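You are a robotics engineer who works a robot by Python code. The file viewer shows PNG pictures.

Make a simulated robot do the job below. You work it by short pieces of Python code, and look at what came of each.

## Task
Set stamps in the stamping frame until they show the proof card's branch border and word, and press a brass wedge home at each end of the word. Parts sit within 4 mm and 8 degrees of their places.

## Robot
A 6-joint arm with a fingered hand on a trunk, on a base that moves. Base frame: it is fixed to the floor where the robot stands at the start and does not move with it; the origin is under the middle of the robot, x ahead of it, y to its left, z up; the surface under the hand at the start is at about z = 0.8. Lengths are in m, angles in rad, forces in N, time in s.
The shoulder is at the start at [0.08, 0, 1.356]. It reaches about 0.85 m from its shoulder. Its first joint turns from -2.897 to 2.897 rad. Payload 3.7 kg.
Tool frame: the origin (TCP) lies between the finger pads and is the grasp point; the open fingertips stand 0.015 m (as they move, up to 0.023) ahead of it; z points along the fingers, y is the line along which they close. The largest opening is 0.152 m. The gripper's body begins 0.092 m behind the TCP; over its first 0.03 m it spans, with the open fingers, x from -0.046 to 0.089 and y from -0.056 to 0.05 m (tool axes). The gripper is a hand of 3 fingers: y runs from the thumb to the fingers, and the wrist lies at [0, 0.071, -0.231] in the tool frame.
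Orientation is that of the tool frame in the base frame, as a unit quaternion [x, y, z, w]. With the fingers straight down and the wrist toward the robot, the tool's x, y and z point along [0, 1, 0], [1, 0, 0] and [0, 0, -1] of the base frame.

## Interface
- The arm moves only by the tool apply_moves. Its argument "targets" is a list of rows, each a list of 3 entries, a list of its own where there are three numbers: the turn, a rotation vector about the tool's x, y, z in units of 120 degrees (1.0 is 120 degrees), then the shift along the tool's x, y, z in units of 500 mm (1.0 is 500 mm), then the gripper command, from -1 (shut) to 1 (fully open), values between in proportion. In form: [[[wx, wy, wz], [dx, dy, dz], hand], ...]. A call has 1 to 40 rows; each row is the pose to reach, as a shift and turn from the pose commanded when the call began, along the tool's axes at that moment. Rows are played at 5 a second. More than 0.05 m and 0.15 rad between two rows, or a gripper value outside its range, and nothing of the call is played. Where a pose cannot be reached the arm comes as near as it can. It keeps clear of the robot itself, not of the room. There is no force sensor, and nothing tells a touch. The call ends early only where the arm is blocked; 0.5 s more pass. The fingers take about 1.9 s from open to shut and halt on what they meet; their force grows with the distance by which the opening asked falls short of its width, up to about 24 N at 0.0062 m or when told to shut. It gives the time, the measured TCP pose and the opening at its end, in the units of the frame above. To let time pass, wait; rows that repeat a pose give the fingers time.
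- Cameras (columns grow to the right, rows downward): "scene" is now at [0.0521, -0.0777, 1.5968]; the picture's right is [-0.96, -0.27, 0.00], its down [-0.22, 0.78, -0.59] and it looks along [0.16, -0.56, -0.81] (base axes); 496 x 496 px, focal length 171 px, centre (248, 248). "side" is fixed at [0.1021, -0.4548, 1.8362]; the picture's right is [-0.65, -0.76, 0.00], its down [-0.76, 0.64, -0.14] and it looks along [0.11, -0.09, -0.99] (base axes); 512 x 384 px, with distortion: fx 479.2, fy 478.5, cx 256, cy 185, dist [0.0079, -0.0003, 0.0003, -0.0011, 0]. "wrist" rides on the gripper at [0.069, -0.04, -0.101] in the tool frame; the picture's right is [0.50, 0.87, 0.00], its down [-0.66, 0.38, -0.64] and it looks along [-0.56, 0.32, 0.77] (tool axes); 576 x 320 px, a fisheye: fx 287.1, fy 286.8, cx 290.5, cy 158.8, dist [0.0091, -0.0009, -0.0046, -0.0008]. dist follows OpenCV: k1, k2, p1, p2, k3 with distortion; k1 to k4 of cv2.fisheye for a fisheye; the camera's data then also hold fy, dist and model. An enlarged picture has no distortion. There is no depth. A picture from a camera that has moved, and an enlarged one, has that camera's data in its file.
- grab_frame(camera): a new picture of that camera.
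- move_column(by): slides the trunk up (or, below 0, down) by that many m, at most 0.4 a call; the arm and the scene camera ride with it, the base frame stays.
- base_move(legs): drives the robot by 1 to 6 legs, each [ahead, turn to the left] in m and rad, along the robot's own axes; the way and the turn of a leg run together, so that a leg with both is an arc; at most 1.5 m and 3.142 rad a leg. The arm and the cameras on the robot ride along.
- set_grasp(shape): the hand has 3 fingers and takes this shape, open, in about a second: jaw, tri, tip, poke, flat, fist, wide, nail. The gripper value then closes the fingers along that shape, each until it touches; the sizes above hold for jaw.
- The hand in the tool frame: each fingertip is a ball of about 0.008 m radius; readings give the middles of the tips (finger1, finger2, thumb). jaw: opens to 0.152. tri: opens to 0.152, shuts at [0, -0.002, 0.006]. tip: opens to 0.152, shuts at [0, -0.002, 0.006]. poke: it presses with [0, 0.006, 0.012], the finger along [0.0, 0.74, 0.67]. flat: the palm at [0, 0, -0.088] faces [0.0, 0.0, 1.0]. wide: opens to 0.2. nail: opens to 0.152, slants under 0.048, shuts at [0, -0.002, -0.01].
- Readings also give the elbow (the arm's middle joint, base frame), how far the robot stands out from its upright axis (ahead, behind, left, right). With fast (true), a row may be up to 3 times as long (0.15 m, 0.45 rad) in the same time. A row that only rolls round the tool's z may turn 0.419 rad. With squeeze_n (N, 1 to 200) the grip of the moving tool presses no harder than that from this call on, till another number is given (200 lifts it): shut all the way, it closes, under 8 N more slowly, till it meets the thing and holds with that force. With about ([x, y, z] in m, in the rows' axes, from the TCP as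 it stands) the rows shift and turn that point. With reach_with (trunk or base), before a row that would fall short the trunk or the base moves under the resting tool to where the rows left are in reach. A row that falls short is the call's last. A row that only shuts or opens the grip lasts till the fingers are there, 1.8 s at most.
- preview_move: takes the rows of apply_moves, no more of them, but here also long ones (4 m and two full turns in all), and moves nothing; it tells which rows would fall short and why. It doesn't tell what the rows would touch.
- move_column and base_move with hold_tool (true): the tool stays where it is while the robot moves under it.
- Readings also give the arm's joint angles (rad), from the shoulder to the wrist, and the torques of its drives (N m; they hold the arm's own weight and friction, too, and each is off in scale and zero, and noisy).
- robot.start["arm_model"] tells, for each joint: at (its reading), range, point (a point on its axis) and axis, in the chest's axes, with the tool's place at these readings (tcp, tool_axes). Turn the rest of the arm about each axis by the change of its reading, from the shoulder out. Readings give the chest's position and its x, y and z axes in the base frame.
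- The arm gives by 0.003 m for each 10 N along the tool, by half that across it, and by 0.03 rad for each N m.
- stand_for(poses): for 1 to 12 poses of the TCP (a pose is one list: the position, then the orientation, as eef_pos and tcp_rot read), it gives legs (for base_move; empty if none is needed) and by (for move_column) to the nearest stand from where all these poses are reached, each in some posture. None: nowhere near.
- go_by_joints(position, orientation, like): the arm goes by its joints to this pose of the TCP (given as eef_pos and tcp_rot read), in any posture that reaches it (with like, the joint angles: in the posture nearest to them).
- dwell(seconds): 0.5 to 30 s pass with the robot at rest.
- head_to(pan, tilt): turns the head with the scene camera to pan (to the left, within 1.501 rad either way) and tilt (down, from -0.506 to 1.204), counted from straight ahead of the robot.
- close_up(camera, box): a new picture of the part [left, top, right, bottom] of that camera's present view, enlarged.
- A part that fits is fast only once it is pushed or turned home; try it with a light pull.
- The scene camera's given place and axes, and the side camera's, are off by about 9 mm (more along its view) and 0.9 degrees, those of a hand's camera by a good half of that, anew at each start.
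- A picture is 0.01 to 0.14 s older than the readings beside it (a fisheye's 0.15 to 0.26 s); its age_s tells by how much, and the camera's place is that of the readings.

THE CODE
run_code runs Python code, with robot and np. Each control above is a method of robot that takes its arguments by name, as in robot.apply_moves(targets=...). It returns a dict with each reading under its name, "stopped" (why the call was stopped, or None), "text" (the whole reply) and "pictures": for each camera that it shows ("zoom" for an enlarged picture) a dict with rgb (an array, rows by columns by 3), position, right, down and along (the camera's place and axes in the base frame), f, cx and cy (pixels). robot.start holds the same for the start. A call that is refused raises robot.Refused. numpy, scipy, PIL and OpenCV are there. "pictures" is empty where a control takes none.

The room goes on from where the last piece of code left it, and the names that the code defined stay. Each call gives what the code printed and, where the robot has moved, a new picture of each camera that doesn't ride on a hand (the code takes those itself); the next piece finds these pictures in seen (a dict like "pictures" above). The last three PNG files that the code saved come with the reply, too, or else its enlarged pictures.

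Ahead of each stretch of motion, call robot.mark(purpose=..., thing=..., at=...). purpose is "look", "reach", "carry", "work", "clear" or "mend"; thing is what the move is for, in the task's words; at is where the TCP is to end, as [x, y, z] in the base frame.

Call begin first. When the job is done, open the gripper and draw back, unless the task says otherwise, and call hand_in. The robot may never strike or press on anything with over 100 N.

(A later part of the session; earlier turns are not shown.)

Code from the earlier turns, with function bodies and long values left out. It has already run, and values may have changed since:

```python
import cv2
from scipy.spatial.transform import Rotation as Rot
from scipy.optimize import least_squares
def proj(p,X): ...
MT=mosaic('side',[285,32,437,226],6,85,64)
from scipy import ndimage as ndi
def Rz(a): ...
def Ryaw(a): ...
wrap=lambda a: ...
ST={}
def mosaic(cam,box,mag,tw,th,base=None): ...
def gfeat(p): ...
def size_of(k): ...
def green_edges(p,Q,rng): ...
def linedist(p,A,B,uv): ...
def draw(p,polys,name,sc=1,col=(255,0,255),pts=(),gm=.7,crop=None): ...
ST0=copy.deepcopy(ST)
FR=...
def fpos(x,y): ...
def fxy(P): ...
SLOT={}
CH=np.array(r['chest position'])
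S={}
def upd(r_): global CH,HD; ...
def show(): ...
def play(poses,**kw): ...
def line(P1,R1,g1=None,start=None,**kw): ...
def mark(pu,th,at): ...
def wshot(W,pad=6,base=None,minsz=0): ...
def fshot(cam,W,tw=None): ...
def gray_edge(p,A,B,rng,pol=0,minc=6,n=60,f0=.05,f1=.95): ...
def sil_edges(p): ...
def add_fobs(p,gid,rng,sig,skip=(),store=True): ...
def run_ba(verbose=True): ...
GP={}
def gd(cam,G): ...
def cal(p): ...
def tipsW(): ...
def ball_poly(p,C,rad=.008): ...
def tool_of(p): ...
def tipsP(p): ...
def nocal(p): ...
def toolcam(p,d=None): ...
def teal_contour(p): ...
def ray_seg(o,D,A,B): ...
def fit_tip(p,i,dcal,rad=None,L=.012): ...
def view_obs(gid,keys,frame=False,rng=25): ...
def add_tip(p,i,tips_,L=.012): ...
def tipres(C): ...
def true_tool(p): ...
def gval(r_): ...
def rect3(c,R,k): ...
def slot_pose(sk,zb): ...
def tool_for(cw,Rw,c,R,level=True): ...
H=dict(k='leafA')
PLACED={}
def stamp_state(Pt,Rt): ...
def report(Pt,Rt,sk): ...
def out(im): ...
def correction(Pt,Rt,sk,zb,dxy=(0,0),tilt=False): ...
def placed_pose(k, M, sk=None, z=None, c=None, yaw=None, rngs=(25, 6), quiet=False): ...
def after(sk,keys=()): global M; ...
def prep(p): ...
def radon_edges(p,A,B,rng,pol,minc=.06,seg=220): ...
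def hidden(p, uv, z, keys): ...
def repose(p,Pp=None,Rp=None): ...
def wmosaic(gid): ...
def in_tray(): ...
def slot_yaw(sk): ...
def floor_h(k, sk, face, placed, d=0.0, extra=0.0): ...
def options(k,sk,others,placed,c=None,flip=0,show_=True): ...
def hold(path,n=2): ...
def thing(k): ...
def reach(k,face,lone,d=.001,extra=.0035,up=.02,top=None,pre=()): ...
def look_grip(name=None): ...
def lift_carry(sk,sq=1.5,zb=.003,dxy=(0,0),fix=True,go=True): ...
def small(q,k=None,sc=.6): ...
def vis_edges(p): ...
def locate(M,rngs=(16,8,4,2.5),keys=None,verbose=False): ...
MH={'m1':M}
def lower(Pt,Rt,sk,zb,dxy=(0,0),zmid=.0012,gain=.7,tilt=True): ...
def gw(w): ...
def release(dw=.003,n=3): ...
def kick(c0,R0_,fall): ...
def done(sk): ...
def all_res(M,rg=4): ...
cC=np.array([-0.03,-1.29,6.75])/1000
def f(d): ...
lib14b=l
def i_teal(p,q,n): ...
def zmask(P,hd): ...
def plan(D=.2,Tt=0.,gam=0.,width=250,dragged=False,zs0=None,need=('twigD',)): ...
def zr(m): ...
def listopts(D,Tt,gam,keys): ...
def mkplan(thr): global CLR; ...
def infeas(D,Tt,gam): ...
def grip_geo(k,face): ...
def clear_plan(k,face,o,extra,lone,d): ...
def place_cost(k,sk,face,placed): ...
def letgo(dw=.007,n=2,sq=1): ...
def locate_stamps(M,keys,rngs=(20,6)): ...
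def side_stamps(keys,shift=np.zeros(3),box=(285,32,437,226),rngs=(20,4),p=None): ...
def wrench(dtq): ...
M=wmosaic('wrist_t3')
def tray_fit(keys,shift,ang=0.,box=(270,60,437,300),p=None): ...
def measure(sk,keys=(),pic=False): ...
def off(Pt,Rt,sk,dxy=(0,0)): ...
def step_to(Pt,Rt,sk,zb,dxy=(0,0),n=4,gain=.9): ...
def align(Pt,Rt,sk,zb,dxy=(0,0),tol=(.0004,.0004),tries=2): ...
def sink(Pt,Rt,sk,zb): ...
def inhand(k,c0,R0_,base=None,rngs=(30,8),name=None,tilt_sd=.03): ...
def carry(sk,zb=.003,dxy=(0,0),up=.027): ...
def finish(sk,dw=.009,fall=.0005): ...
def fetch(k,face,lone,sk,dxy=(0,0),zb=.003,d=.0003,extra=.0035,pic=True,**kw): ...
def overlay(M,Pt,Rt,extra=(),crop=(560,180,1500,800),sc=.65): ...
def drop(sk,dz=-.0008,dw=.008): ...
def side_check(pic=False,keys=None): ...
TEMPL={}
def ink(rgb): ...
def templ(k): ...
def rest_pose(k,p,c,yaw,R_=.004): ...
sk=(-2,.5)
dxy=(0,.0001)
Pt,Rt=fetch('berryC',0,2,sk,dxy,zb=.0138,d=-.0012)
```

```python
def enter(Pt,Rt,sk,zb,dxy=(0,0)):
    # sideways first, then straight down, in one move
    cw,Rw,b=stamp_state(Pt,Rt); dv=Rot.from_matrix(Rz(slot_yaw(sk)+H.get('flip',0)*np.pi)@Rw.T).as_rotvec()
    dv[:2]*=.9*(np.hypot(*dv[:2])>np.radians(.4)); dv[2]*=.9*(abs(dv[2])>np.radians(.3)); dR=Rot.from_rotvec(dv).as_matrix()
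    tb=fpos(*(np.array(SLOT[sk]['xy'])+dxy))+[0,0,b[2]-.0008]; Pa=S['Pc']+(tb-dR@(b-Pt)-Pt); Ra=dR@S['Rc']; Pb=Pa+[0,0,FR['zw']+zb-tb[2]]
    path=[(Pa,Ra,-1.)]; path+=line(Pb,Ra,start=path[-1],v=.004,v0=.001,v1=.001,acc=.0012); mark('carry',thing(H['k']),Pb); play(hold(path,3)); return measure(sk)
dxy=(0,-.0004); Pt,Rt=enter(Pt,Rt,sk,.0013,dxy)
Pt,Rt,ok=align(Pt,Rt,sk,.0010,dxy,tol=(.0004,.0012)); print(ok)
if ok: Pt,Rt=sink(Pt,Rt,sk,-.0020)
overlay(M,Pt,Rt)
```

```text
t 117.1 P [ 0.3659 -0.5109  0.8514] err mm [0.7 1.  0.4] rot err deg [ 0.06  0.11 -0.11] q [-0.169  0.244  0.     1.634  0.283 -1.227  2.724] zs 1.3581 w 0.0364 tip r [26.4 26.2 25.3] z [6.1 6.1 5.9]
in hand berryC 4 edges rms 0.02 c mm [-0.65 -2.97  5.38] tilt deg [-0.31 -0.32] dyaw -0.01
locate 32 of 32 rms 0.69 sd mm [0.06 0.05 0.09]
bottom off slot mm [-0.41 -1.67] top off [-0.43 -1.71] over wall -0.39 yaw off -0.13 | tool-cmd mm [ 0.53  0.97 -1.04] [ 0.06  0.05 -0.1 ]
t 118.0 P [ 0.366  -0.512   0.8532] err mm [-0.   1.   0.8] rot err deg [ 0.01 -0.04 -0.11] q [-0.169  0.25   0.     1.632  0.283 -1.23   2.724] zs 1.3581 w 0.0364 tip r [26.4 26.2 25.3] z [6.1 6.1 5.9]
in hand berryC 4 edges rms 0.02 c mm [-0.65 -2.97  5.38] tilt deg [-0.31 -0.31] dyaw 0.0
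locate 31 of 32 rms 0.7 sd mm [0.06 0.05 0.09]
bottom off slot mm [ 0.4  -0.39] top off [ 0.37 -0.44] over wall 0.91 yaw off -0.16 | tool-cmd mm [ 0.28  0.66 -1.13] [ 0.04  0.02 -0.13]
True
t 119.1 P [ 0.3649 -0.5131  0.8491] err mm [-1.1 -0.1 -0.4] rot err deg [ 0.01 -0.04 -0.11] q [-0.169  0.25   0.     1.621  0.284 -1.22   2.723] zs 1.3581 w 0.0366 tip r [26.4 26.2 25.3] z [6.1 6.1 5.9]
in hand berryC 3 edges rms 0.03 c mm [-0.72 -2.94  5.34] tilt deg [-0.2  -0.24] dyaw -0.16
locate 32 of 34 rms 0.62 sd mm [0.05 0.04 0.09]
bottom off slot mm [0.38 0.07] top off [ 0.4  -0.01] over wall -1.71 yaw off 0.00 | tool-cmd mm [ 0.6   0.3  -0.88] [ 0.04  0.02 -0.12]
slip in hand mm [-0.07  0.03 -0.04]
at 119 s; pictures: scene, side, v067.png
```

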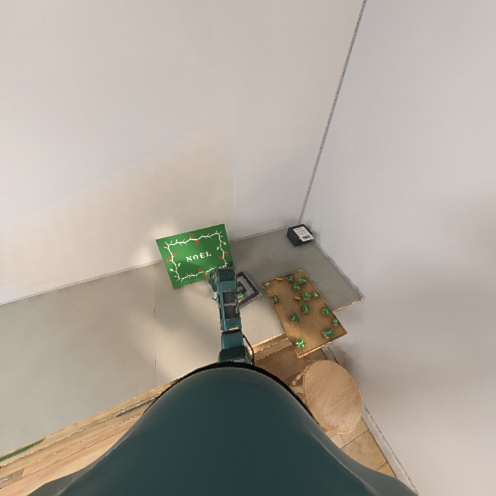

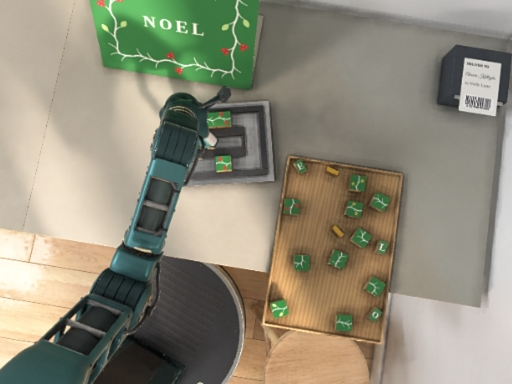

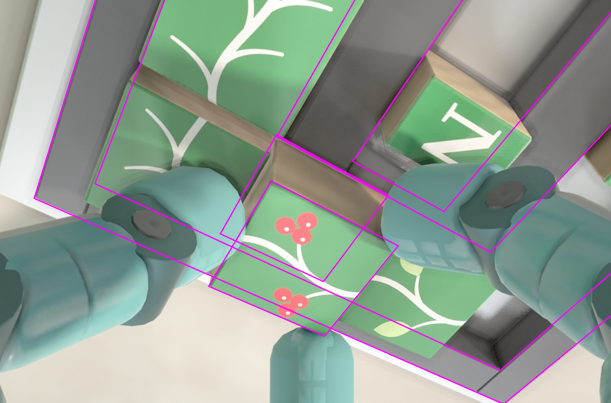

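```python
drop(sk,dz=0); done(sk); ST['berryC']['c']+=Rz(FR['yaw'])@[0,-.003,0]
assert abs(H['c'][2]-.0147)<.0012
sk=(2,.5); dxy=(0,0); Pt,Rt=fetch('leafB',0,1,sk,dxy)
```

```text
t 120.7 P [ 0.3648 -0.5131  0.8492] err mm [-1.2 -0.1 -0.3] rot err deg [ 0.01 -0.04 -0.11] q [-0.168  0.25   0.     1.621  0.283 -1.22   2.723] zs 1.3581 w 0.0445 tip r [30.5 29.7 31.4] z [6.1 5.8 5.6]
in hand berryC 4 edges rms 0.12 c mm [-0.76  0.44 14.5 ] tilt deg [-0.32 -0.58] dyaw 0.06
moved in frame axes mm [-0.08 -3.3  -9.18]
clear 34.0 psi 64
rows 18 margin 0.265 q4 1.65 elbow z 1.016 step 0.14
t 124.4 P [-0.0256 -0.4227  0.8346] err mm [-0.4  1.7  0.5] rot err deg [ 0.04 -0.11  0.01] q [ 1.044  0.003  0.     1.887  0.684 -1.677  1.946] zs 1.3581 w 0.0447 tip r [30.5 31.5 31.4] z [6.1 5.2 5.6]
in hand leafB 4 edges rms 0.04 c mm [-2.46  0.54  3.86] tilt deg [-0.13 -0.09] dyaw 0.04
stamp minus aim mm [ 0.24 -1.4  -0.16]
side: leafA (0.1,-4.5;-0.1), cornC (1.1,0.4;0.1), N (0.5,0.3;0.2), berryD (-0.8,-0.3;0.3), berryA (4.1,0.3;0.5), twigB (4.4,-0.1;-0.1), berryC (0.4,-3.5;-0.1)
t 125.9 P [-0.0255 -0.4227  0.8346] err mm [-0.3  1.7  0.5] rot err deg [ 0.04 -0.11  0.01] q [ 1.044  0.002  0.     1.888  0.684 -1.677  1.948] zs 1.3581 w 0.0349 tip r [25.  22.9 27.2] z [5.9 5.2 6.9]
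in hand leafB 4 edges rms 0.01 c mm [-0.74 -0.53  3.66] tilt deg [-0.49 -0.57] dyaw -1.2
rows 17 margin 0.172 q4 0.78 elbow z 1.017 step 0.20
t 129.4 P [ 0.2927 -0.6175  0.852 ] err mm [-0.5 -0.4 -0.4] rot err deg [-0.03  0.16  0.12] q [ 0.138  0.74   0.     0.789  0.684 -1.653  1.407] zs 1.3581 w 0.0349 tip r [25.1 22.9 27.2] z [6.  5.2 6.9]
in hand leafB 4 edges rms 0.08 c mm [-0.45 -0.29  3.78] tilt deg [ 0.44 -1.07] dyaw -0.28
locate 32 of 34 rms 0.73 sd mm [0.07 0.06 0.11]
bottom off slot mm [1.06 0.07] top off [0.74 0.54] over wall 2.19 yaw off 0.18 | tool-cmd mm [ 0.12 -0.56 -1.4 ] [ 0.08  0.32 -0.1 ]
at 129 s; pictures: scene, side, v068.png, v070.png
```

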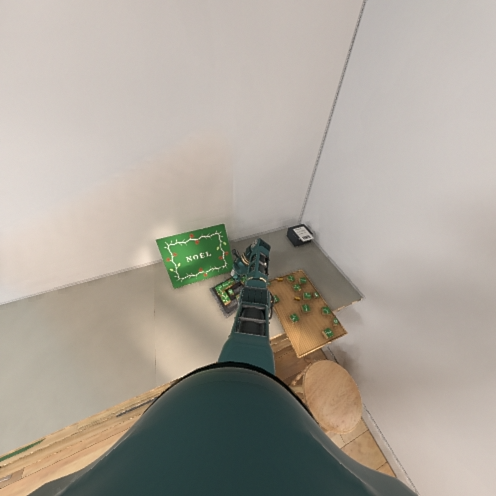

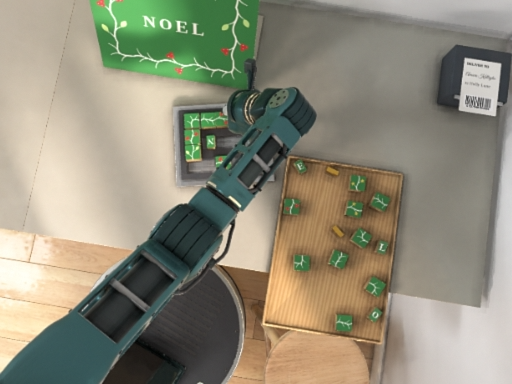

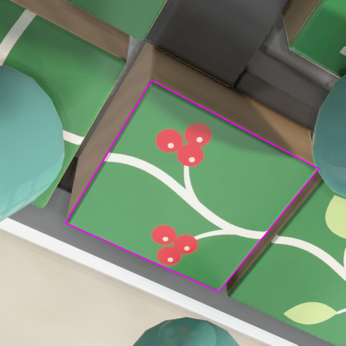

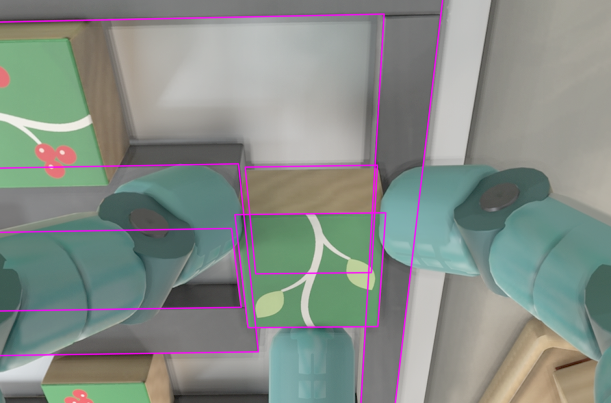

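```python
def place(Pt,Rt,sk,dxy,zb,tol):
    for i in range(3):
        e,z,a=off(Pt,Rt,sk,dxy); tl=np.degrees(np.arccos(stamp_state(Pt,Rt)[1][2,2]))
        if z<.0045 and (np.abs(e)<tol).all() and abs(a)<np.radians(.7) and tl<.9: return sink(Pt,Rt,sk,zb)+(True,)
        if i<2: step_to(Pt,Rt,sk,.0017,dxy); Pt,Rt=measure(sk)
    return Pt,Rt,False
Pt,Rt,ok=place(Pt,Rt,sk,dxy,-.0105,(.00045,.001)); print(ok); small(H['q'],sc=.4)
```

```text
t 130.3 P [ 0.2934 -0.6157  0.8513] err mm [ 0.2  0.5 -0.6] rot err deg [-0.06 -0.1   0.12] q [ 0.148  0.723  0.     0.813  0.71  -1.66   1.396] zs 1.3581 w 0.0349 tip r [25.1 22.9 27.2] z [6.  5.2 6.9]
in hand leafB 4 edges rms 0.09 c mm [-0.43 -0.29  3.74] tilt deg [ 0.5  -1.05] dyaw 0.03
locate 32 of 33 rms 0.68 sd mm [0.06 0.06 0.1 ]
bottom off slot mm [-0.79  0.3 ] top off [-0.76  0.24] over wall 2.28 yaw off 0.16 | tool-cmd mm [ 0.68 -0.06 -0.86] [-0.04 -0.02 -0.1 ]
t 131.2 P [ 0.2928 -0.6166  0.8525] err mm [0.4 0.  1.2] rot err deg [-0.06 -0.1   0.12] q [ 0.148  0.724  0.     0.806  0.71  -1.656  1.393] zs 1.3581 w 0.0349 tip r [25.1 22.9 27.2] z [6.  5.2 6.9]
in hand leafB 4 edges rms 0.12 c mm [-0.42 -0.31  3.71] tilt deg [ 0.47 -1.02] dyaw -0.01
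locate 32 of 33 rms 0.73 sd mm [0.07 0.06 0.11]
bottom off slot mm [-0.79  0.44] top off [-0.77  0.37] over wall 0.95 yaw off 0.14 | tool-cmd mm [ 1.49  0.32 -1.65] [-0.04  0.03 -0.12]
False
at 131 s; pictures: scene, side, v073.png
```

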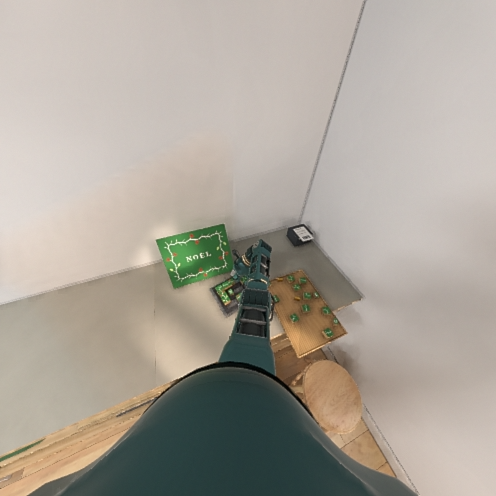

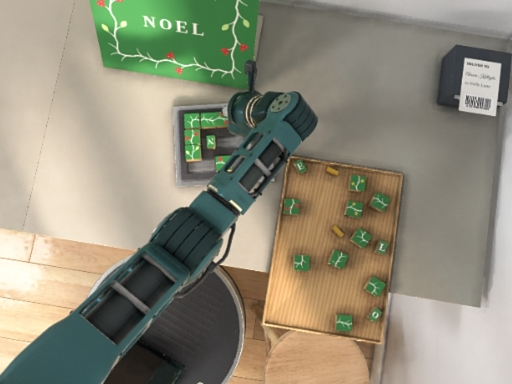

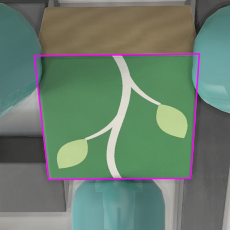

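```python
step_to(Pt,Rt,sk,.0011,(-.0001,.0003)); Pt,Rt=measure(sk)
e,z,a=off(Pt,Rt,sk)
if abs(e[0])<.00045: Pt,Rt=sink(Pt,Rt,sk,-.0105)
small(H['q'],sc=.4)
```

```text
t 132.1 P [ 0.2928 -0.617   0.8512] err mm [ 0.9  0.1 -0.3] rot err deg [-0.06 -0.1   0.12] q [ 0.15   0.726  0.     0.803  0.71  -1.656  1.391] zs 1.3581 w 0.0349 tip r [25.1 22.9 27.2] z [6.  5.2 6.9]
in hand leafB 4 edges rms 0.09 c mm [-0.44 -0.29  3.76] tilt deg [ 0.47 -1.08] dyaw -0.03
locate 32 of 34 rms 0.7 sd mm [0.07 0.06 0.11]
bottom off slot mm [ 0.18 -0.21] top off [ 0.18 -0.28] over wall 0.85 yaw off 0.18 | tool-cmd mm [ 0.95  0.4  -1.85] [-0.05  0.01 -0.11]
t 133.8 P [ 0.292  -0.618   0.8399] err mm [ 0.1 -0.9 -0.2] rot err deg [-0.06 -0.1   0.12] q [ 0.152  0.738  0.     0.74   0.709 -1.618  1.356] zs 1.3581 w 0.0351 tip r [25.1 22.9 27.2] z [6.  5.2 6.9]
in hand leafB 4 edges rms 0.09 c mm [-0.53 -0.4   3.71] tilt deg [ 0.72 -0.98] dyaw 0.19
locate 30 of 32 rms 0.76 sd mm [0.05 0.06 0.1 ]
bottom off slot mm [ 0.35 -0.97] top off [ 0.43 -0.97] over wall -9.59 yaw off 0.02 | tool-cmd mm [ 0.18  0.49 -0.99] [-0.06  0.03 -0.09]
slip in hand mm [-0.08 -0.11 -0.05]
at 134 s; pictures: scene, side, v076.png
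```

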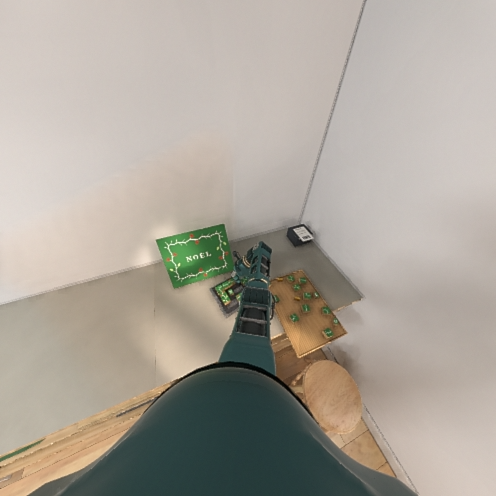

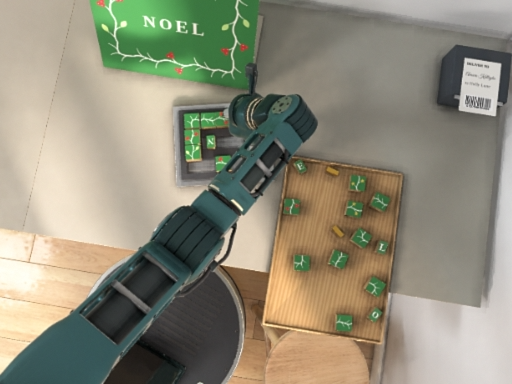

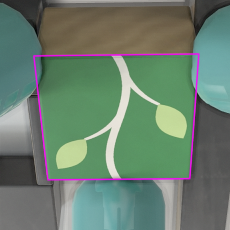

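```python
def column(z,purpose,th):
    z0=CH[2]; by=float(z-z0); mark(purpose,th,S['Pc']+[0,0,by]); upd(robot.move_column(by=by)); S['Pc']=S['Pc']+[0,0,CH[2]-z0]; show()
finish(sk,fall=.0014)
column(1.398,'clear','leaf stamp')
sk=(2,-.5); dxy=(0,-.0008); Pt,Rt=fetch('berryB',0,1,sk,dxy,up=.001,d=-.0005)
```

```text
t 135.4 P [ 0.2919 -0.6181  0.84  ] err mm [-0.  -1.  -0.1] rot err deg [-0.06 -0.1   0.12] q [ 0.152  0.738  0.     0.74   0.709 -1.618  1.356] zs 1.3581 w 0.0431 tip r [30.2 29.8 30.4] z [6.6 5.8 6. ]
in hand leafB 4 edges rms 0.08 c mm [ 0.43 -1.39  5.44] tilt deg [ 0.77 -1.33] dyaw 0.21
moved in frame axes mm [-0.37  1.36 -1.7 ]
t 136.5 P [ 0.2915 -0.617   0.8799] err mm [-0.4  0.1  1.6] rot err deg [-0.06 -0.1   0.12] q [ 0.152  0.738  0.     0.744  0.709 -1.62   1.358] zs 1.3963 w 0.0433 tip r [30.2 29.8 30.4] z [6.6 5.8 6. ]
clear 43.3 psi 104
rows 12 margin 0.142 q4 0.81 elbow z 1.117 step 0.09
t 139.0 P [ 0.1202 -0.5775  0.8349] err mm [-0.4  1.8  0. ] rot err deg [-0.16 -0.02  0.11] q [ 0.499  0.524  0.     0.984  0.649 -1.768  1.216] zs 1.3963 w 0.0438 tip r [30.2 31.1 30.4] z [6.6 6.3 6. ]
in hand berryB 4 edges rms 0.04 c mm [-2.49  1.43  5.02] tilt deg [0.22 0.03] dyaw 0.06
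stamp minus aim mm [ 0.51 -0.52 -0.52]
side: leafA (0.1,-4.5;-0.1), cornC (1.1,0.4;0.1), N (0.5,0.3;0.2), berryD (-0.8,-0.3;0.3), berryA (4.1,0.3;0.5), twigB (4.4,-0.1;-0.1), berryC (0.4,-3.5;-0.0), leafB (0.4,1.0;-0.1)
t 140.2 P [ 0.1203 -0.5775  0.8348] err mm [-0.3  1.8 -0.1] rot err deg [-0.16 -0.02  0.11] q [ 0.499  0.524  0.     0.984  0.651 -1.768  1.218] zs 1.3963 w 0.0356 tip r [26.  23.9 26.3] z [6.5 5.3 6. ]
in hand berryB 4 edges rms 0.12 c mm [-1.74  0.85  4.24] tilt deg [ 0.01 -0.26] dyaw -0.68
rows 12 margin 0.123 q4 0.80 elbow z 1.116 step 0.10
t 142.7 P [ 0.2683 -0.5987  0.8539] err mm [-0.3 -0.7  1. ] rot err deg [ 0.19 -0.13 -0.07] q [ 0.18   0.656  0.     0.81   0.681 -1.639  1.33 ] zs 1.3963 w 0.0356 tip r [26.  23.9 26.3] z [6.5 5.3 6. ]
in hand berryB 4 edges rms 0.1 c mm [-2.    0.97  4.56] tilt deg [ 0.26 -0.73] dyaw -0.05
locate 34 of 36 rms 0.6 sd mm [0.05 0.09 0.09]
bottom off slot mm [ 0.37 -0.67] top off [ 0.26 -0.38] over wall 3.60 yaw off -0.15 | tool-cmd mm [ 0.39 -0.68  0.2 ] [ 0.26  0.01 -0.2 ]
at 143 s; pictures: scene, side, v078.png
```

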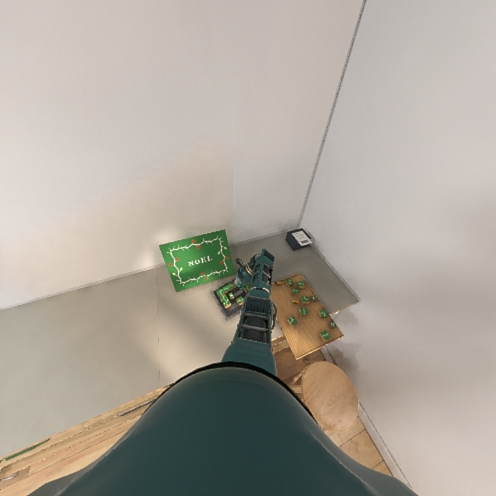

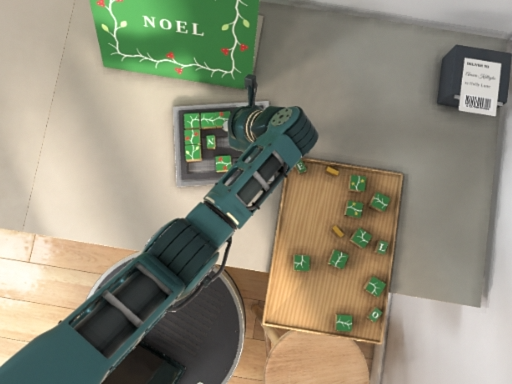

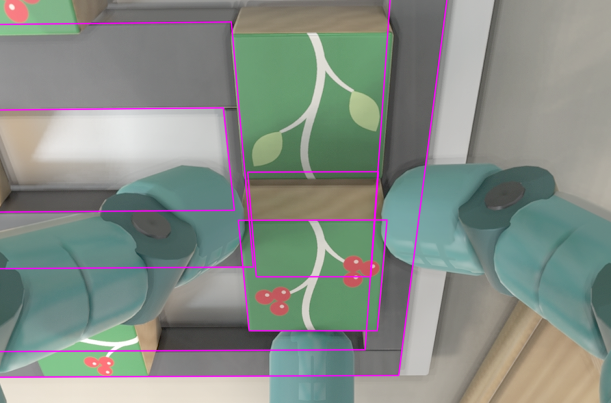

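```python
Pt,Rt,ok=place(Pt,Rt,sk,dxy,-.0098,(.00045,.001)); print(ok); small(H['q'],sc=.4)
```

```text
t 144.4 P [ 0.2697 -0.5978  0.8423] err mm [1.1 0.2 2.7] rot err deg [ 0.19 -0.13 -0.07] q [ 0.182  0.677  0.     0.719  0.679 -1.583  1.285] zs 1.3963 w 0.0356 tip r [26.  23.9 26.3] z [6.5 5.3 6. ]
in hand berryB 4 edges rms 0.09 c mm [-1.9   0.93  4.41] tilt deg [ 0.11 -0.71] dyaw -0.04
locate 36 of 38 rms 0.68 sd mm [0.04 0.08 0.07]
bottom off slot mm [ 0.05 -1.23] top off [-0.08 -0.99] over wall -9.49 yaw off -0.11 | tool-cmd mm [0.02 0.03 0.37] [ 0.26 -0.01 -0.2 ]
slip in hand mm [ 0.1  -0.04 -0.14]
True
at 144 s; pictures: scene, side, v080.png
```

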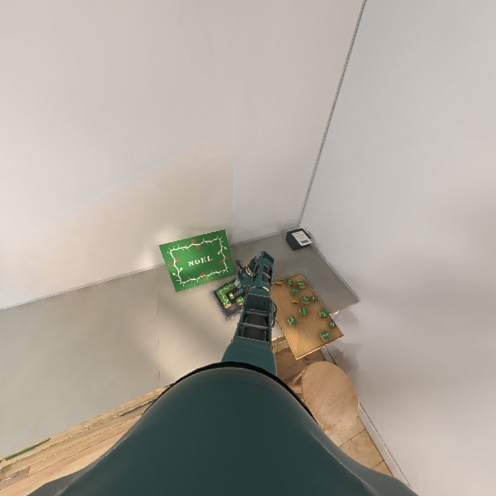

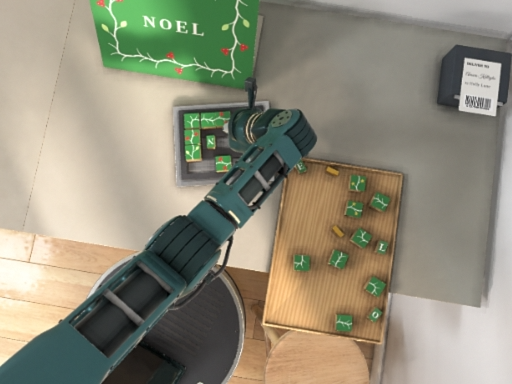

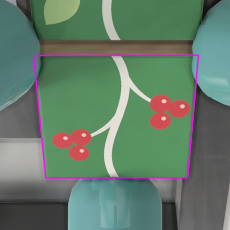

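```python
finish(sk,fall=.0015)
def fetch(k,face,lone,sk,dxy=(0,0),zb=.003,d=.0003,extra=.0035,pic=True,sq=1.5,**kw):
    reach(k,face,lone,d=d,extra=extra,**kw); side_check()
    assert np.abs(H['err']).max()<.003
    lift_carry(sk,sq,zb=zb,dxy=dxy); return measure(sk,pic=pic)
sk=(1,1.5); dxy=(.0068,.003); Pt,Rt=fetch('twigD',0,0,sk,dxy,sq=2.5,d=-.0002)
```

```text
t 146.0 P [ 0.2696 -0.5977  0.8423] err mm [1.  0.3 2.7] rot err deg [ 0.19 -0.13 -0.07] q [ 0.182  0.677  0.     0.719  0.679 -1.583  1.285] zs 1.3963 w 0.0435 tip r [30.4 29.8 29.9] z [6.4 5.6 5.8]
in hand berryB 4 edges rms 0.03 c mm [-0.78  0.18  6.39] tilt deg [-0.09 -0.33] dyaw -0.27
moved in frame axes mm [-0.07  1.35 -1.97]
clear 9.0 psi 110
rows 18 margin 0.022 q4 0.79 elbow z 1.097 step 0.14
t 149.7 P [-0.1276 -0.4999  0.836 ] err mm [-0.6  0.3  1.4] rot err deg [-0.32  0.04  0.16] q [ 1.094  0.543  0.     0.953  0.623 -1.822  1.124] zs 1.3963 w 0.0445 tip r [30.4 31.  30.9] z [6.4 6.2 5.1]
in hand twigD 4 edges rms 0.07 c mm [4.11 1.87 5.45] tilt deg [ 0.13 -0.03] dyaw 0.19
stamp minus aim mm [-0.31 -0.95 -1.25]
side: leafA (0.1,-4.5;-0.1), cornC (1.1,0.4;0.1), N (0.5,0.3;0.2), berryD (-0.8,-0.3;0.3), berryA (4.1,0.3;0.5), twigB (4.4,-0.1;-0.1), berryC (0.4,-3.5;-0.1), leafB (0.2,1.1;-0.3), berryB (-0.2,0.7;0.2)
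t 151.4 P [-0.1268 -0.5     0.8366] err mm [0.6 1.2 3.3] rot err deg [-0.32  0.04  0.16] q [ 1.093  0.548  0.     0.941  0.623 -1.815  1.122] zs 1.3963 w 0.0337 tip r [24.3 26.4 25. ] z [6.  5.9 6.3]
in hand twigD 4 edges rms 0.09 c mm [0.14 1.09 3.91] tilt deg [-0.87 -0.87] dyaw -0.72
rows 20 margin 0.072 q4 0.82 elbow z 1.088 step 0.12
t 155.9 P [ 0.3373 -0.6162  0.8543] err mm [-0.2  0.6  1.7] rot err deg [0.   0.   0.19] q [ 0.044  0.642  0.     0.834  0.668 -1.227  1.845] zs 1.3963 w 0.0342 tip r [24.3 26.4 25. ] z [6.  5.9 6.3]
in hand twigD 4 edges rms 0.09 c mm [0.51 1.29 4.47] tilt deg [-0.03 -0.13] dyaw 0.0
locate 32 of 37 rms 0.82 sd mm [0.08 0.12 0.21]
bottom off slot mm [6.19 1.8 ] top off [6.18 2.03] over wall 1.44 yaw off -0.04 | tool-cmd mm [-0.13  1.38 -1.71] [ 0.35  0.36 -0.03]
at 156 s; pictures: scene, side, v082.png
```

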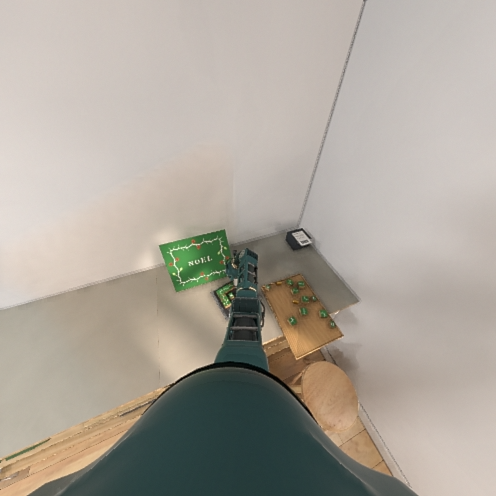

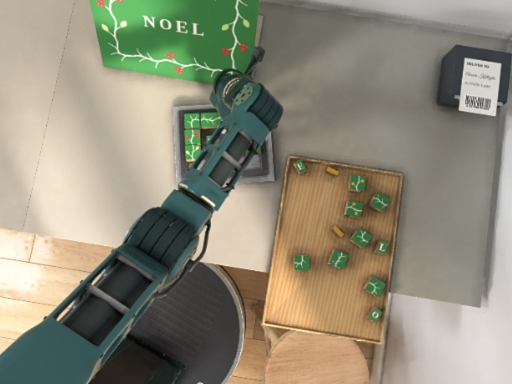

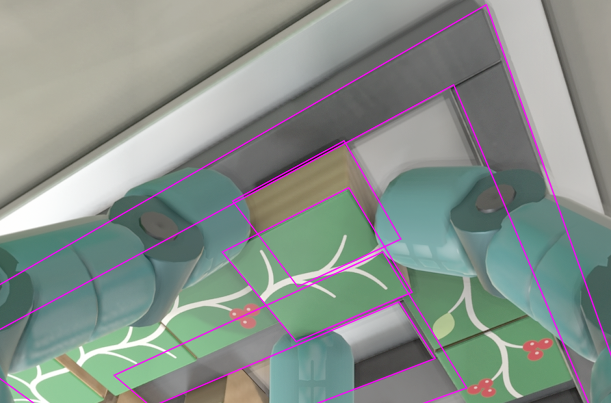

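```python
FX=Rz(FR['yaw'])[:,0]; FY=Rz(FR['yaw'])[:,1]
def setoff(k,dx=None,dy=None):
    s2=[s_ for s_,v in PLACED.items() if v==k][0]; d=fxy(ST[k]['c'])-SLOT[s2]['xy']
    if dx is not None: ST[k]['c']=ST[k]['c']+FX*(dx-d[0])
    if dy is not None: ST[k]['c']=ST[k]['c']+FY*(dy-d[1])
def refresh(M,keys):
    for k in keys:
        o=rest_pose(k,M,ST[k]['c'],ST[k]['yaw'],.003)
        if o is not None:
            ST[k].update(c=o[0],yaw=o[1]); s2=[s_ for s_,v in PLACED.items() if v==k][0]; print('  wrist',k,((fxy(o[0])-SLOT[s2]['xy'])*1000).round(1),round(o[2],2))
e,z,a=off(Pt,Rt,sk); Pa=S['Pc']+FX*(-.0012-e[0])+[0,0,.0007]; Pb=Pa+FY*(0-e[1])+FX*.0003
path=line(Pa,S['Rc'],v=.002,v0=.0015,v1=.001,acc=.001); path+=line(Pb,S['Rc'],start=path[-1],v=.001,v0=.001,v1=.001)
mark('work','twig stamp',Pb); play(hold(path,3))
setoff('berryA',-.0003); setoff('twigB',.0005)
Pt,Rt=measure(sk,keys=['leafB','berryB','N','cornC','berryD'],pic=True); refresh(M,['berryA','twigB','cornC'])
```

```text
t 158.4 P [ 0.3404 -0.6096  0.8553] err mm [0.1 0.4 2. ] rot err deg [0.   0.   0.19] q [ 0.033  0.616  0.     0.89   0.661 -1.243  1.873] zs 1.3963 w 0.0337 tip r [24.3 26.4 25. ] z [6.  5.9 6.3]
in hand twigD 4 edges rms 0.08 c mm [0.3  1.2  4.35] tilt deg [ 0.12 -0.82] dyaw 0.05
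locate 24 of 26 rms 0.94 sd mm [0.08 0.09 0.24]
bottom off slot mm [-0.31  0.64] top off [-0.43  1.01] over wall 3.94 yaw off -0.11 | tool-cmd mm [ 0.08  0.36 -0.03] [ 0.11  0.17 -0.06]
  wrist berryA [-0.1 -0.5] 0.7
  wrist twigB [ 0.5 -0.6] 0.86
  wrist cornC [ 0.9 -0.1] 0.79
at 158 s; pictures: scene, side, v084.png
```

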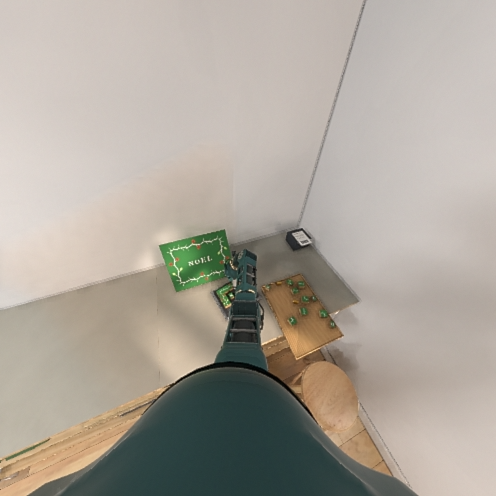

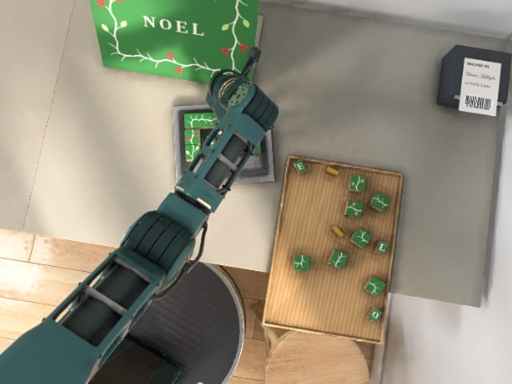

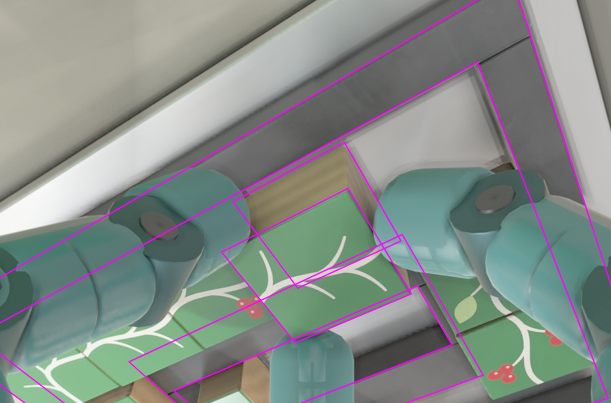

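```python
setoff('berryA',dy=.0001); setoff('twigB',dy=-.0001); setoff('cornC',.0011,.0004)
dxy=(-.0003,-.0001); Pt,Rt,ok=place(Pt,Rt,sk,dxy,-.0100,(.0008,.0004)); print(ok); small(H['q'],sc=.4)
```

```text
t 159.7 P [ 0.3386 -0.6087  0.853 ] err mm [-0.7  0.8  1.9] rot err deg [-0.08  0.08  0.19] q [ 0.042  0.606  0.     0.895  0.679 -1.239  1.855] zs 1.3963 w 0.0334 tip r [24.3 26.4 25. ] z [6.  5.9 6.3]
in hand twigD 4 edges rms 0.08 c mm [0.21 1.23 4.43] tilt deg [-0.25 -0.6 ] dyaw 0.01
locate 33 of 35 rms 0.86 sd mm [0.1  0.09 0.24]
bottom off slot mm [-0.09 -0.07] top off [-0.19 -0.17] over wall 1.49 yaw off -0.16 | tool-cmd mm [-0.06  0.23 -0.16] [ 0.12  0.19 -0.09]
t 161.8 P [ 0.3386 -0.6092  0.8408] err mm [-0.7  0.3  1.2] rot err deg [-0.08  0.08  0.19] q [ 0.042  0.618  0.     0.829  0.691 -1.196  1.819] zs 1.3963 w 0.0334 tip r [24.3 26.4 25. ] z [6.  5.9 6.3]
in hand twigD 3 edges rms 0.05 c mm [0.15 1.46 4.93] tilt deg [ 0.15 -0.55] dyaw -0.08
locate 31 of 33 rms 0.85 sd mm [0.08 0.16 0.2 ]
bottom off slot mm [ 0.   -0.54] top off [ 0.03 -0.58] over wall -10.17 yaw off -0.04 | tool-cmd mm [-0.3   0.22  0.16] [ 0.06  0.2  -0.05]
slip in hand mm [-0.06  0.23  0.49]
True
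at 162 s; pictures: scene, side, v087.png
```

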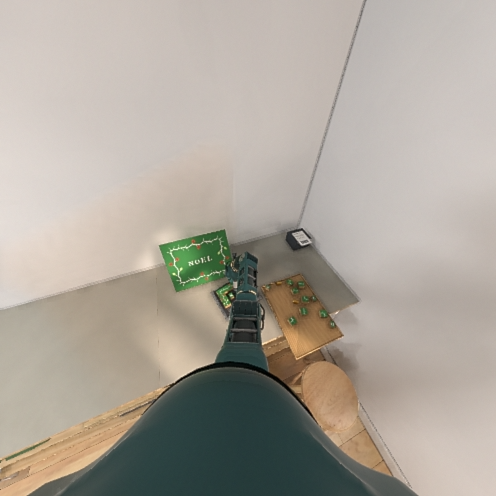

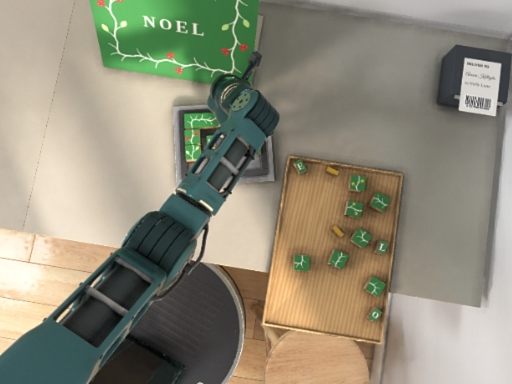

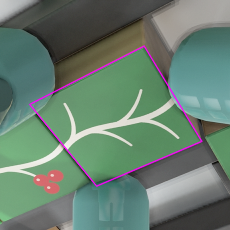

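```python
finish(sk,fall=.0008)
sk=(2,1.5); dxy=(.0015,.0032); Pt,Rt=fetch('cornD',0,0,sk,dxy,sq=2.,d=-.0012,zb=.0035)
```

```text
t 163.3 P [ 0.3386 -0.6092  0.8408] err mm [-0.7  0.3  1.2] rot err deg [-0.08  0.08  0.19] q [ 0.042  0.618  0.     0.829  0.691 -1.196  1.819] zs 1.3963 w 0.0411 tip r [29.6 30.1 29.4] z [5.9 6.3 6.6]
in hand twigD 4 edges rms 0.12 c mm [-0.02  0.95  6.16] tilt deg [ 0.21 -1.01] dyaw -0.14
moved in frame axes mm [-0.4   0.38 -1.23]
clear 22.0 psi 74
rows 19 margin 0.454 q4 0.56 elbow z 1.101 step 0.16
t 167.2 P [-0.1153 -0.5983  0.8355] err mm [-1.3  0.7 -0.1] rot err deg [-0.1  -0.05  0.03] q [ 0.958  0.745  0.     0.564  0.726 -1.283  1.503] zs 1.3963 w 0.0424 tip r [31.3 30.6 29.7] z [7.5 6.  7.3]
in hand cornD 4 edges rms 0.07 c mm [2.28 1.1  5.6 ] tilt deg [ 0.05 -0.04] dyaw -0.07
stamp minus aim mm [ 1.08  0.13 -0.4 ]
side: leafA (0.1,-4.5;-0.1), cornC (1.0,0.4;0.1), N (0.5,0.3;0.3), berryD (-0.8,-0.3;0.3), berryA (0.1,0.3;0.2), twigB (0.6,-0.1;0.3), berryC (0.4,-3.5;-0.1), leafB (0.2,1.1;-0.3), berryB (-0.2,0.7;0.2), twigD (-0.5,0.4;0.2)
t 168.4 P [-0.1151 -0.5982  0.8354] err mm [-1.1  0.8 -0.2] rot err deg [-0.1  -0.05  0.03] q [ 0.958  0.745  0.     0.565  0.726 -1.285  1.503] zs 1.3963 w 0.0356 tip r [24.7 26.4 24.8] z [5.3 5.8 6. ]
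in hand cornD 4 edges rms 0.1 c mm [2.   1.77 4.6 ] tilt deg [-0.71  0.82] dyaw -2.17
rows 19 margin 0.474 q4 0.68 elbow z 1.111 step 0.15
t 172.3 P [ 0.32   -0.6376  0.8556] err mm [-2.7 -1.   1.8] rot err deg [-0.09 -0.07  0.1 ] q [ 0.086  0.71   0.     0.71   0.688 -1.189  1.796] zs 1.3963 w 0.0335 tip r [25.1 26.4 24.8] z [7.4 5.8 6. ]
in hand cornD 3 edges rms 0.04 c mm [2.16 1.57 5.63] tilt deg [0.17 1.19] dyaw 0.03
locate 33 of 34 rms 0.68 sd mm [0.15 0.2  0.41]
bottom off slot mm [2.26 3.08] top off [2.53 2.75] over wall 3.32 yaw off -0.05 | tool-cmd mm [-1.13 -0.37  0.15] [ 0.05  0.11 -0.02]
at 172 s; pictures: scene, side, v089.png
```

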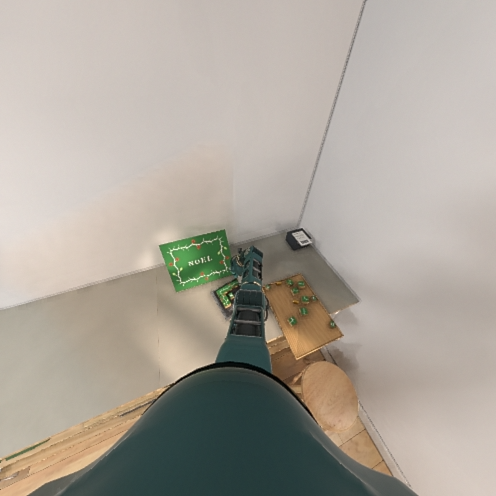

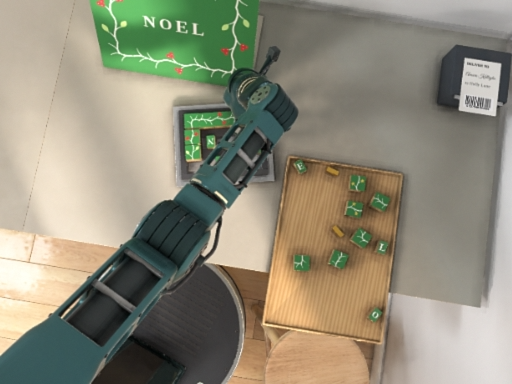

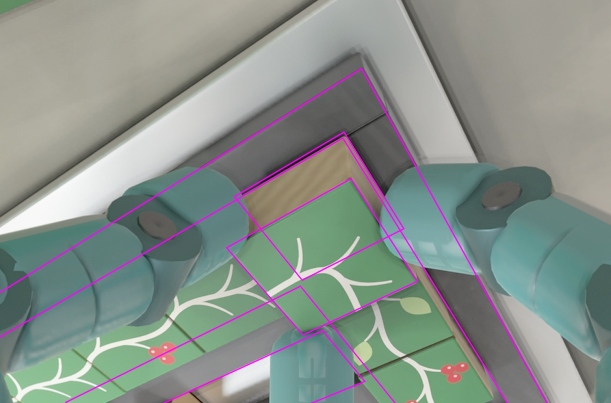

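```python
lib15=r'''
SELF={}
def face_grid(k,st=.0002,m=.0012):
    w,h=size_of(k); gx,gy=np.meshgrid(np.arange(-w/2+m,w/2-m+1e-6,st),np.arange(-h/2+m,h/2-m+1e-6,st)); return np.stack([gx.ravel(),gy.ravel(),0*gx.ravel()],1)
def ink2(p):
    if 'ink2' not in p:
        a=p['rgb'].astype('f4'); p['ink2']=cv2.GaussianBlur(np.clip((a[...,0]/(a[...,1]+4)-.6)/.3,0,1),(0,0),2.5)
    return p['ink2']
def keep_face(k,q,c,R):
    L_=face_grid(k,.0003); uv=proj(q,c+L_@R.T)-.5; SELF[k]=(L_,ndi.map_coordinates(ink2(q),[uv[:,1],uv[:,0]],order=1))
def inhand(k,c0,R0_,base=None,rngs=(30,8),name=None,tilt_sd=.03):
    base=base or robot.grab_frame(camera='wrist')['pictures']['wrist']; base['cam']='wrist'
    Pp,Rp=tool_of(base); p=wshot(Pp+rect3(c0,R0_,k)@Rp.T,14,base,70); q=toolcam(p); x=np.r_[c0,0,0,0]
    pose=lambda x:(x[:3],Rot.from_rotvec(x[3:]).as_matrix()@R0_); T=SELF.get(k); gfeat(q)
    def photo(x):
        c,R=pose(x); uv=proj(q,c+T[0]@R.T)-.5; v=ndi.map_coordinates(ink2(q),[uv[:,1],uv[:,0]],order=1,mode='nearest'); t=ndi.map_coordinates(q['teal'],[uv[:,1],uv[:,0]],order=0,mode='nearest'); return (v-T[1])*(1-t)
    for n_,rg in enumerate(rngs):
        E_=green_edges(q,proj(q,rect3(*pose(x),k)),rg); use=T is not None and n_==len(rngs)-1
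        def f(x):
            Q=rect3(*pose(x),k); return np.r_[np.concatenate([linedist(q,Q[i],Q[(i+1)%4],uv)/.4 for i,(uv,m) in E_.items()]+[np.zeros(0)]),photo(x)*.5 if use else [],(x[:3]-c0)/.003,x[3:5]/tilt_sd,x[5]/.1]
        so=least_squares(f,x,x_scale=.001,diff_step=None,loss='soft_l1' if use else 'linear',max_nfev=30); x=so.x
    c,R=pose(x); ne=2*len(E_)
    print('in hand',k,len(E_),'e %.2f'%(np.std(so.fun[:ne])*.4 if ne else 0),'ph %.3f'%np.sqrt(np.mean(photo(x)**2)) if T is not None else '','c',(c*1000).round(2),'tilt',np.degrees([R[0,2],R[1,2]]).round(2),'dyaw %.2f'%np.degrees(x[5]))
    H['q']=q; return c,R,q
def look_grip(name=None):
    k=H['next']; c0=Ryaw(H['hd']).T@(ST[k]['c']-H['Pg']); R0_=Ryaw(H['hd']).T@Rz(ST[k]['yaw']); c,R,q=inhand(k,c0,R0_,tilt_sd=.01)
    H['c'],H['R']=c,R; H['err']=S['Rc']@(c-c0); print('stamp minus aim mm',(H['err']*1000).round(2)); keep_face(k,q,c,R)
def seam_list():
    o=[]
    for sx in (-1,1):
        for sy in (-1,1):
            y=sy*(FR['inner_h']/2-.00005); o.append((('seam','m',sx,sy),fpos(sx*(FR['inner_w']/2+.001),y)+[0,0,FR['zw']-.0001],fpos(sx*(FR['outer_w']/2-.001),y)+[0,0,FR['zw']-.0001]))
    return o
def ridge(p,A,B,rng):
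    prep(p); pc=cal(p); Hh,W=p['lg'].shape
    if min((A-pc['position'])@pc['along'],(B-pc['position'])@pc['along'])<.03: return []
    a,b=proj(pc,A)-.5,proj(pc,B)-.5; L=np.linalg.norm(b-a); t=(b-a)/L; nn=np.array([t[1],-t[0]]); o=a+np.arange(0,L,1.5)[:,None]*t
    if o.min()<25 or o[:,0].max()>W-25 or o[:,1].max()>Hh-25: return []
    o=o[p['ok'][o[:,1].round().astype(int),o[:,0].round().astype(int)]>0]
    if len(o)<14: return []
    ss=np.arange(-rng-4,rng+4.01,.25); xy=o[:,None]+ss[None,:,None]*nn; v=np.median(ndi.map_coordinates(p['lg'],[xy[...,1],xy[...,0]],order=1),0)
    dv=np.minimum(v[:-28],v[28:])-v[14:-14]; j=np.argmax(dv)
    if dv[j]<.1 or j in (0,len(dv)-1): return []
    return [((o.mean(0)+ss[14+j]*nn+.5)[None],dv[j])]
'''
exec(lib15)
l=lib14b.replace("        elif lev=='t' and d>.015: res_.append(((nme,'t',i),A,B,-sg))\n","        elif lev=='t' and d>.015: res_.append(((nme,'t',i),A,B,-sg))\n        elif lev=='b' and d>.015 and nme=='outer': res_.append(((nme,'b',i),A+[0,0,.0005],B+[0,0,.0005],sg))\n")
l=l.replace("        for k in keys:\n","        E_+=[(k,A,B,uv,0,c) for k,A,B in seam_list() for uv,c in ridge(M,A,B,rg)]\n        for k in keys:\n").replace("SG={'s':.45,'t':.8,'g':.9}","SG={'s':.45,'t':.8,'g':.9,'b':1.2,'m':.6}")
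lib14c=l; exec(lib14c)
for m_,Mx,ks in (('m2',MH['m2'],['N']),('m3',MH['m3'],['N'])):
    GP[Mx['gid']]=np.zeros(6); PLk=dict(PLACED); PLACED.clear(); Pq,Rq=locate(Mx); PLACED.update(PLk); print([(e[0],round(float(linedist(cal(Mx),e[1],e[2],e[3])[0]*(e[4] or 1)),1)) for e in Mx['E'] if e[0][1] in 'bm'])
    if m_=='m2': print((fxy(Pq+Rq@cC)-SLOT[(-2,1.5)]['xy'])*1000,(Pq+Rq@cC)[2]-FR['zw'],'truth 1.57 0.3 .011')
# face of the held stamp from the fixed camera's first picture
L_=face_grid('cornD',.0003); uv=proj(cal(MT),ST0['cornD']['c']+L_@Rz(ST0['cornD']['yaw']).T)-.5; a_=MT['rgb'].astype('f4'); i_=cv2.GaussianBlur(np.clip((a_[...,0]/(a_[...,1]+4)-.6)/.3,0,1),(0,0),.4); SELF['cornD']=(L_,ndi.map_coordinates(i_,[uv[:,1],uv[:,0]],order=1))
H['c'],H['R'],q_=inhand('cornD',H['c'],H['R'],rngs=(8,6)); Pt,Rt=locate(M,verbose=True); report(Pt,Rt,sk); small(q_)
```

```text
locate 12 of 14 rms 0.18 sd mm [0.58 0.18 0.35]
[(('seam', 'm', -1, 1), -0.3)]
[1.7927 0.1826] 0.01155364313655749 truth 1.57 0.3 .011
locate 27 of 29 rms 0.43 sd mm [0.07 0.05 0.06]
[(('seam', 'm', -1, 1), -0.6)]
in hand cornD 3 e 0.36 ph 0.051 c [2.42 1.59 4.9 ] tilt [ 0.11 -0.7 ] dyaw -0.47
locate 34 of 35 rms 0.68 sd mm [0.15 0.17 0.38]
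[(('inner', 't', 2), 1.3), (('inner', 't', 2), 0.9), (('inner', 't', 2), 0.7), (('isl', 's', 2), 0.5), (('slot', 's', 0), 1.5), (('slot', 't', 2), 1.2), (('outer', 't', 0), 1.3), (('outer', 's', 2), 0.1), (('outer', 's', 2), -0.1), (('seam', 'm', 1, 1), 0.2), (('leafA', 'g', 0), -0.2), (('leafA', 'g', 1), 0.7), (('leafA', 'g', 2), -0.0), (('leafA', 'g', 3), -0.9), (('cornC', 'g', 3), -0.5), (('N', 'g', 0), -0.0), (('N', 'g', 1), -0.3), (('N', 'g', 2), -1.1), (('N', 'g', 3), -1.1), (('berryD', 'g', 1), -0.5), (('berryD', 'g', 2), 1.2), (('berryD', 'g', 3), 0.5), (('berryA', 'g', 2), -0.2), (('twigB', 'g', 2), -0.4), (('berryC', 'g', 0), 0.4), (('berryC', 'g', 1), -0.2), (('berryC', 'g', 2), -0.5), (('berryC', 'g', 3), -0.2), (('leafB', 'g', 0), -0.2), (('leafB', 'g', 1), -0.6), (('berryB', 'g', 0), 0.0), (('berryB', 'g', 1), -0.9), (('berryB', 'g', 2), 0.4), (('berryB', 'g', 3), 1.2), (('twigD', 'g', 2), -0.2)]
bottom off slot mm [2.85 2.68] top off [2.74 2.99] over wall 4.13 yaw off 0.46 | tool-cmd mm [-1.01 -0.43  0.23] [0.04 0.12 0.02]
at 172 s; pictures: v090.png
```

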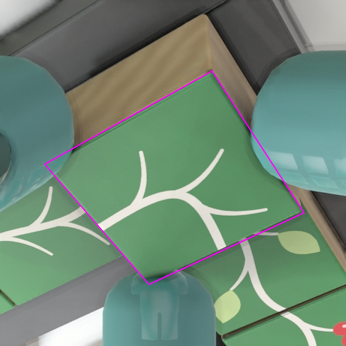

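```python
import inspect, types
print(sk,H['k'],PLACED)
Pt,Rt=measure(sk,pic=True)
print(off(Pt,Rt,sk), H['c'])
for s2,k in PLACED.items(): print(s2,k,((fxy(ST[k]['c'])-SLOT[s2]['xy'])*1000).round(1))
print({k:np.round(v['xy'],4) for k,v in SLOT.items()})
p=mosaic('side',[176,104,272,184],6,85,64); out(draw(p,[],None,1.))
```

```text
(2, 1.5) cornD {(-2, -0.5): 'leafA', (-2, 1.5): 'cornC', 'N': 'N', (0, -1.5): 'berryD', (0, 1.5): 'berryA', (-1, 1.5): 'twigB', (-2, 0.5): 'berryC', (2, 0.5): 'leafB', (2, -0.5): 'berryB', (1, 1.5): 'twigD'}
in hand cornD 3 e 0.31 ph 0.051 c [2.41 1.61 4.93] tilt [ 0.08 -0.79] dyaw -0.02
locate 34 of 35 rms 0.68 sd mm [0.15 0.17 0.39]
bottom off slot mm [2.88 2.64] top off [2.75 2.97] over wall 4.10 yaw off 0.48 | tool-cmd mm [-1.01 -0.43  0.23] [0.04 0.12 0.02]
(array([0.0029, 0.0026]), np.float64(0.0041040911369860655), np.float64(0.00837498220176558)) [0.0024 0.0016 0.0049]
(-2, -0.5) leafA [ 0.1 -4.5]
(-2, 1.5) cornC [1.  0.4]
N N [0.5 0.3]
(0, -1.5) berryD [-0.8 -0.3]
(0, 1.5) berryA [0.1 0.3]
(-1, 1.5) twigB [ 0.6 -0.1]
(-2, 0.5) berryC [ 0.4 -3.5]
(2, 0.5) leafB [0.2 1.1]
(2, -0.5) berryB [-0.2  0.7]
(1, 1.5) twigD [-0.5  0.4]
{(-2, 1.5): array([-0.0639,  0.0478]), (-1, 1.5): array([-0.032 ,  0.0478]), (0, 1.5): array([0.    , 0.0478]), (1, 1.5): array([0.032 , 0.0478]), (2, 1.5): array([0.0639, 0.0478]), (2, 0.5): array([0.0639, 0.0159]), (2, -0.5): array([ 0.0639, -0.0159]), (2, -1.5): array([ 0.0639, -0.0478]), (1, -1.5): array([ 0.032 , -0.0478]), (0, -1.5): array([ 0.    , -0.0478]), (-1, -1.5): array([-0.032 , -0.0478]), (-2, -1.5): array([-0.0639, -0.0478]), (-2, -0.5): array([-0.0639, -0.0159]), (-2, 0.5): array([-0.0639,  0.0159]), 'N': array([-0.0255,  0.    ]), 'O': array([-0.0085,  0.    ]), 'E': array([0.0085, 0.    ]),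 'L': array([0.0255, 0.    ]), 'wL': array([-0.039,  0.   ]), 'wR': array([0.039, 0.   ])}
at 172 s; pictures: v092.png, v093.png
```

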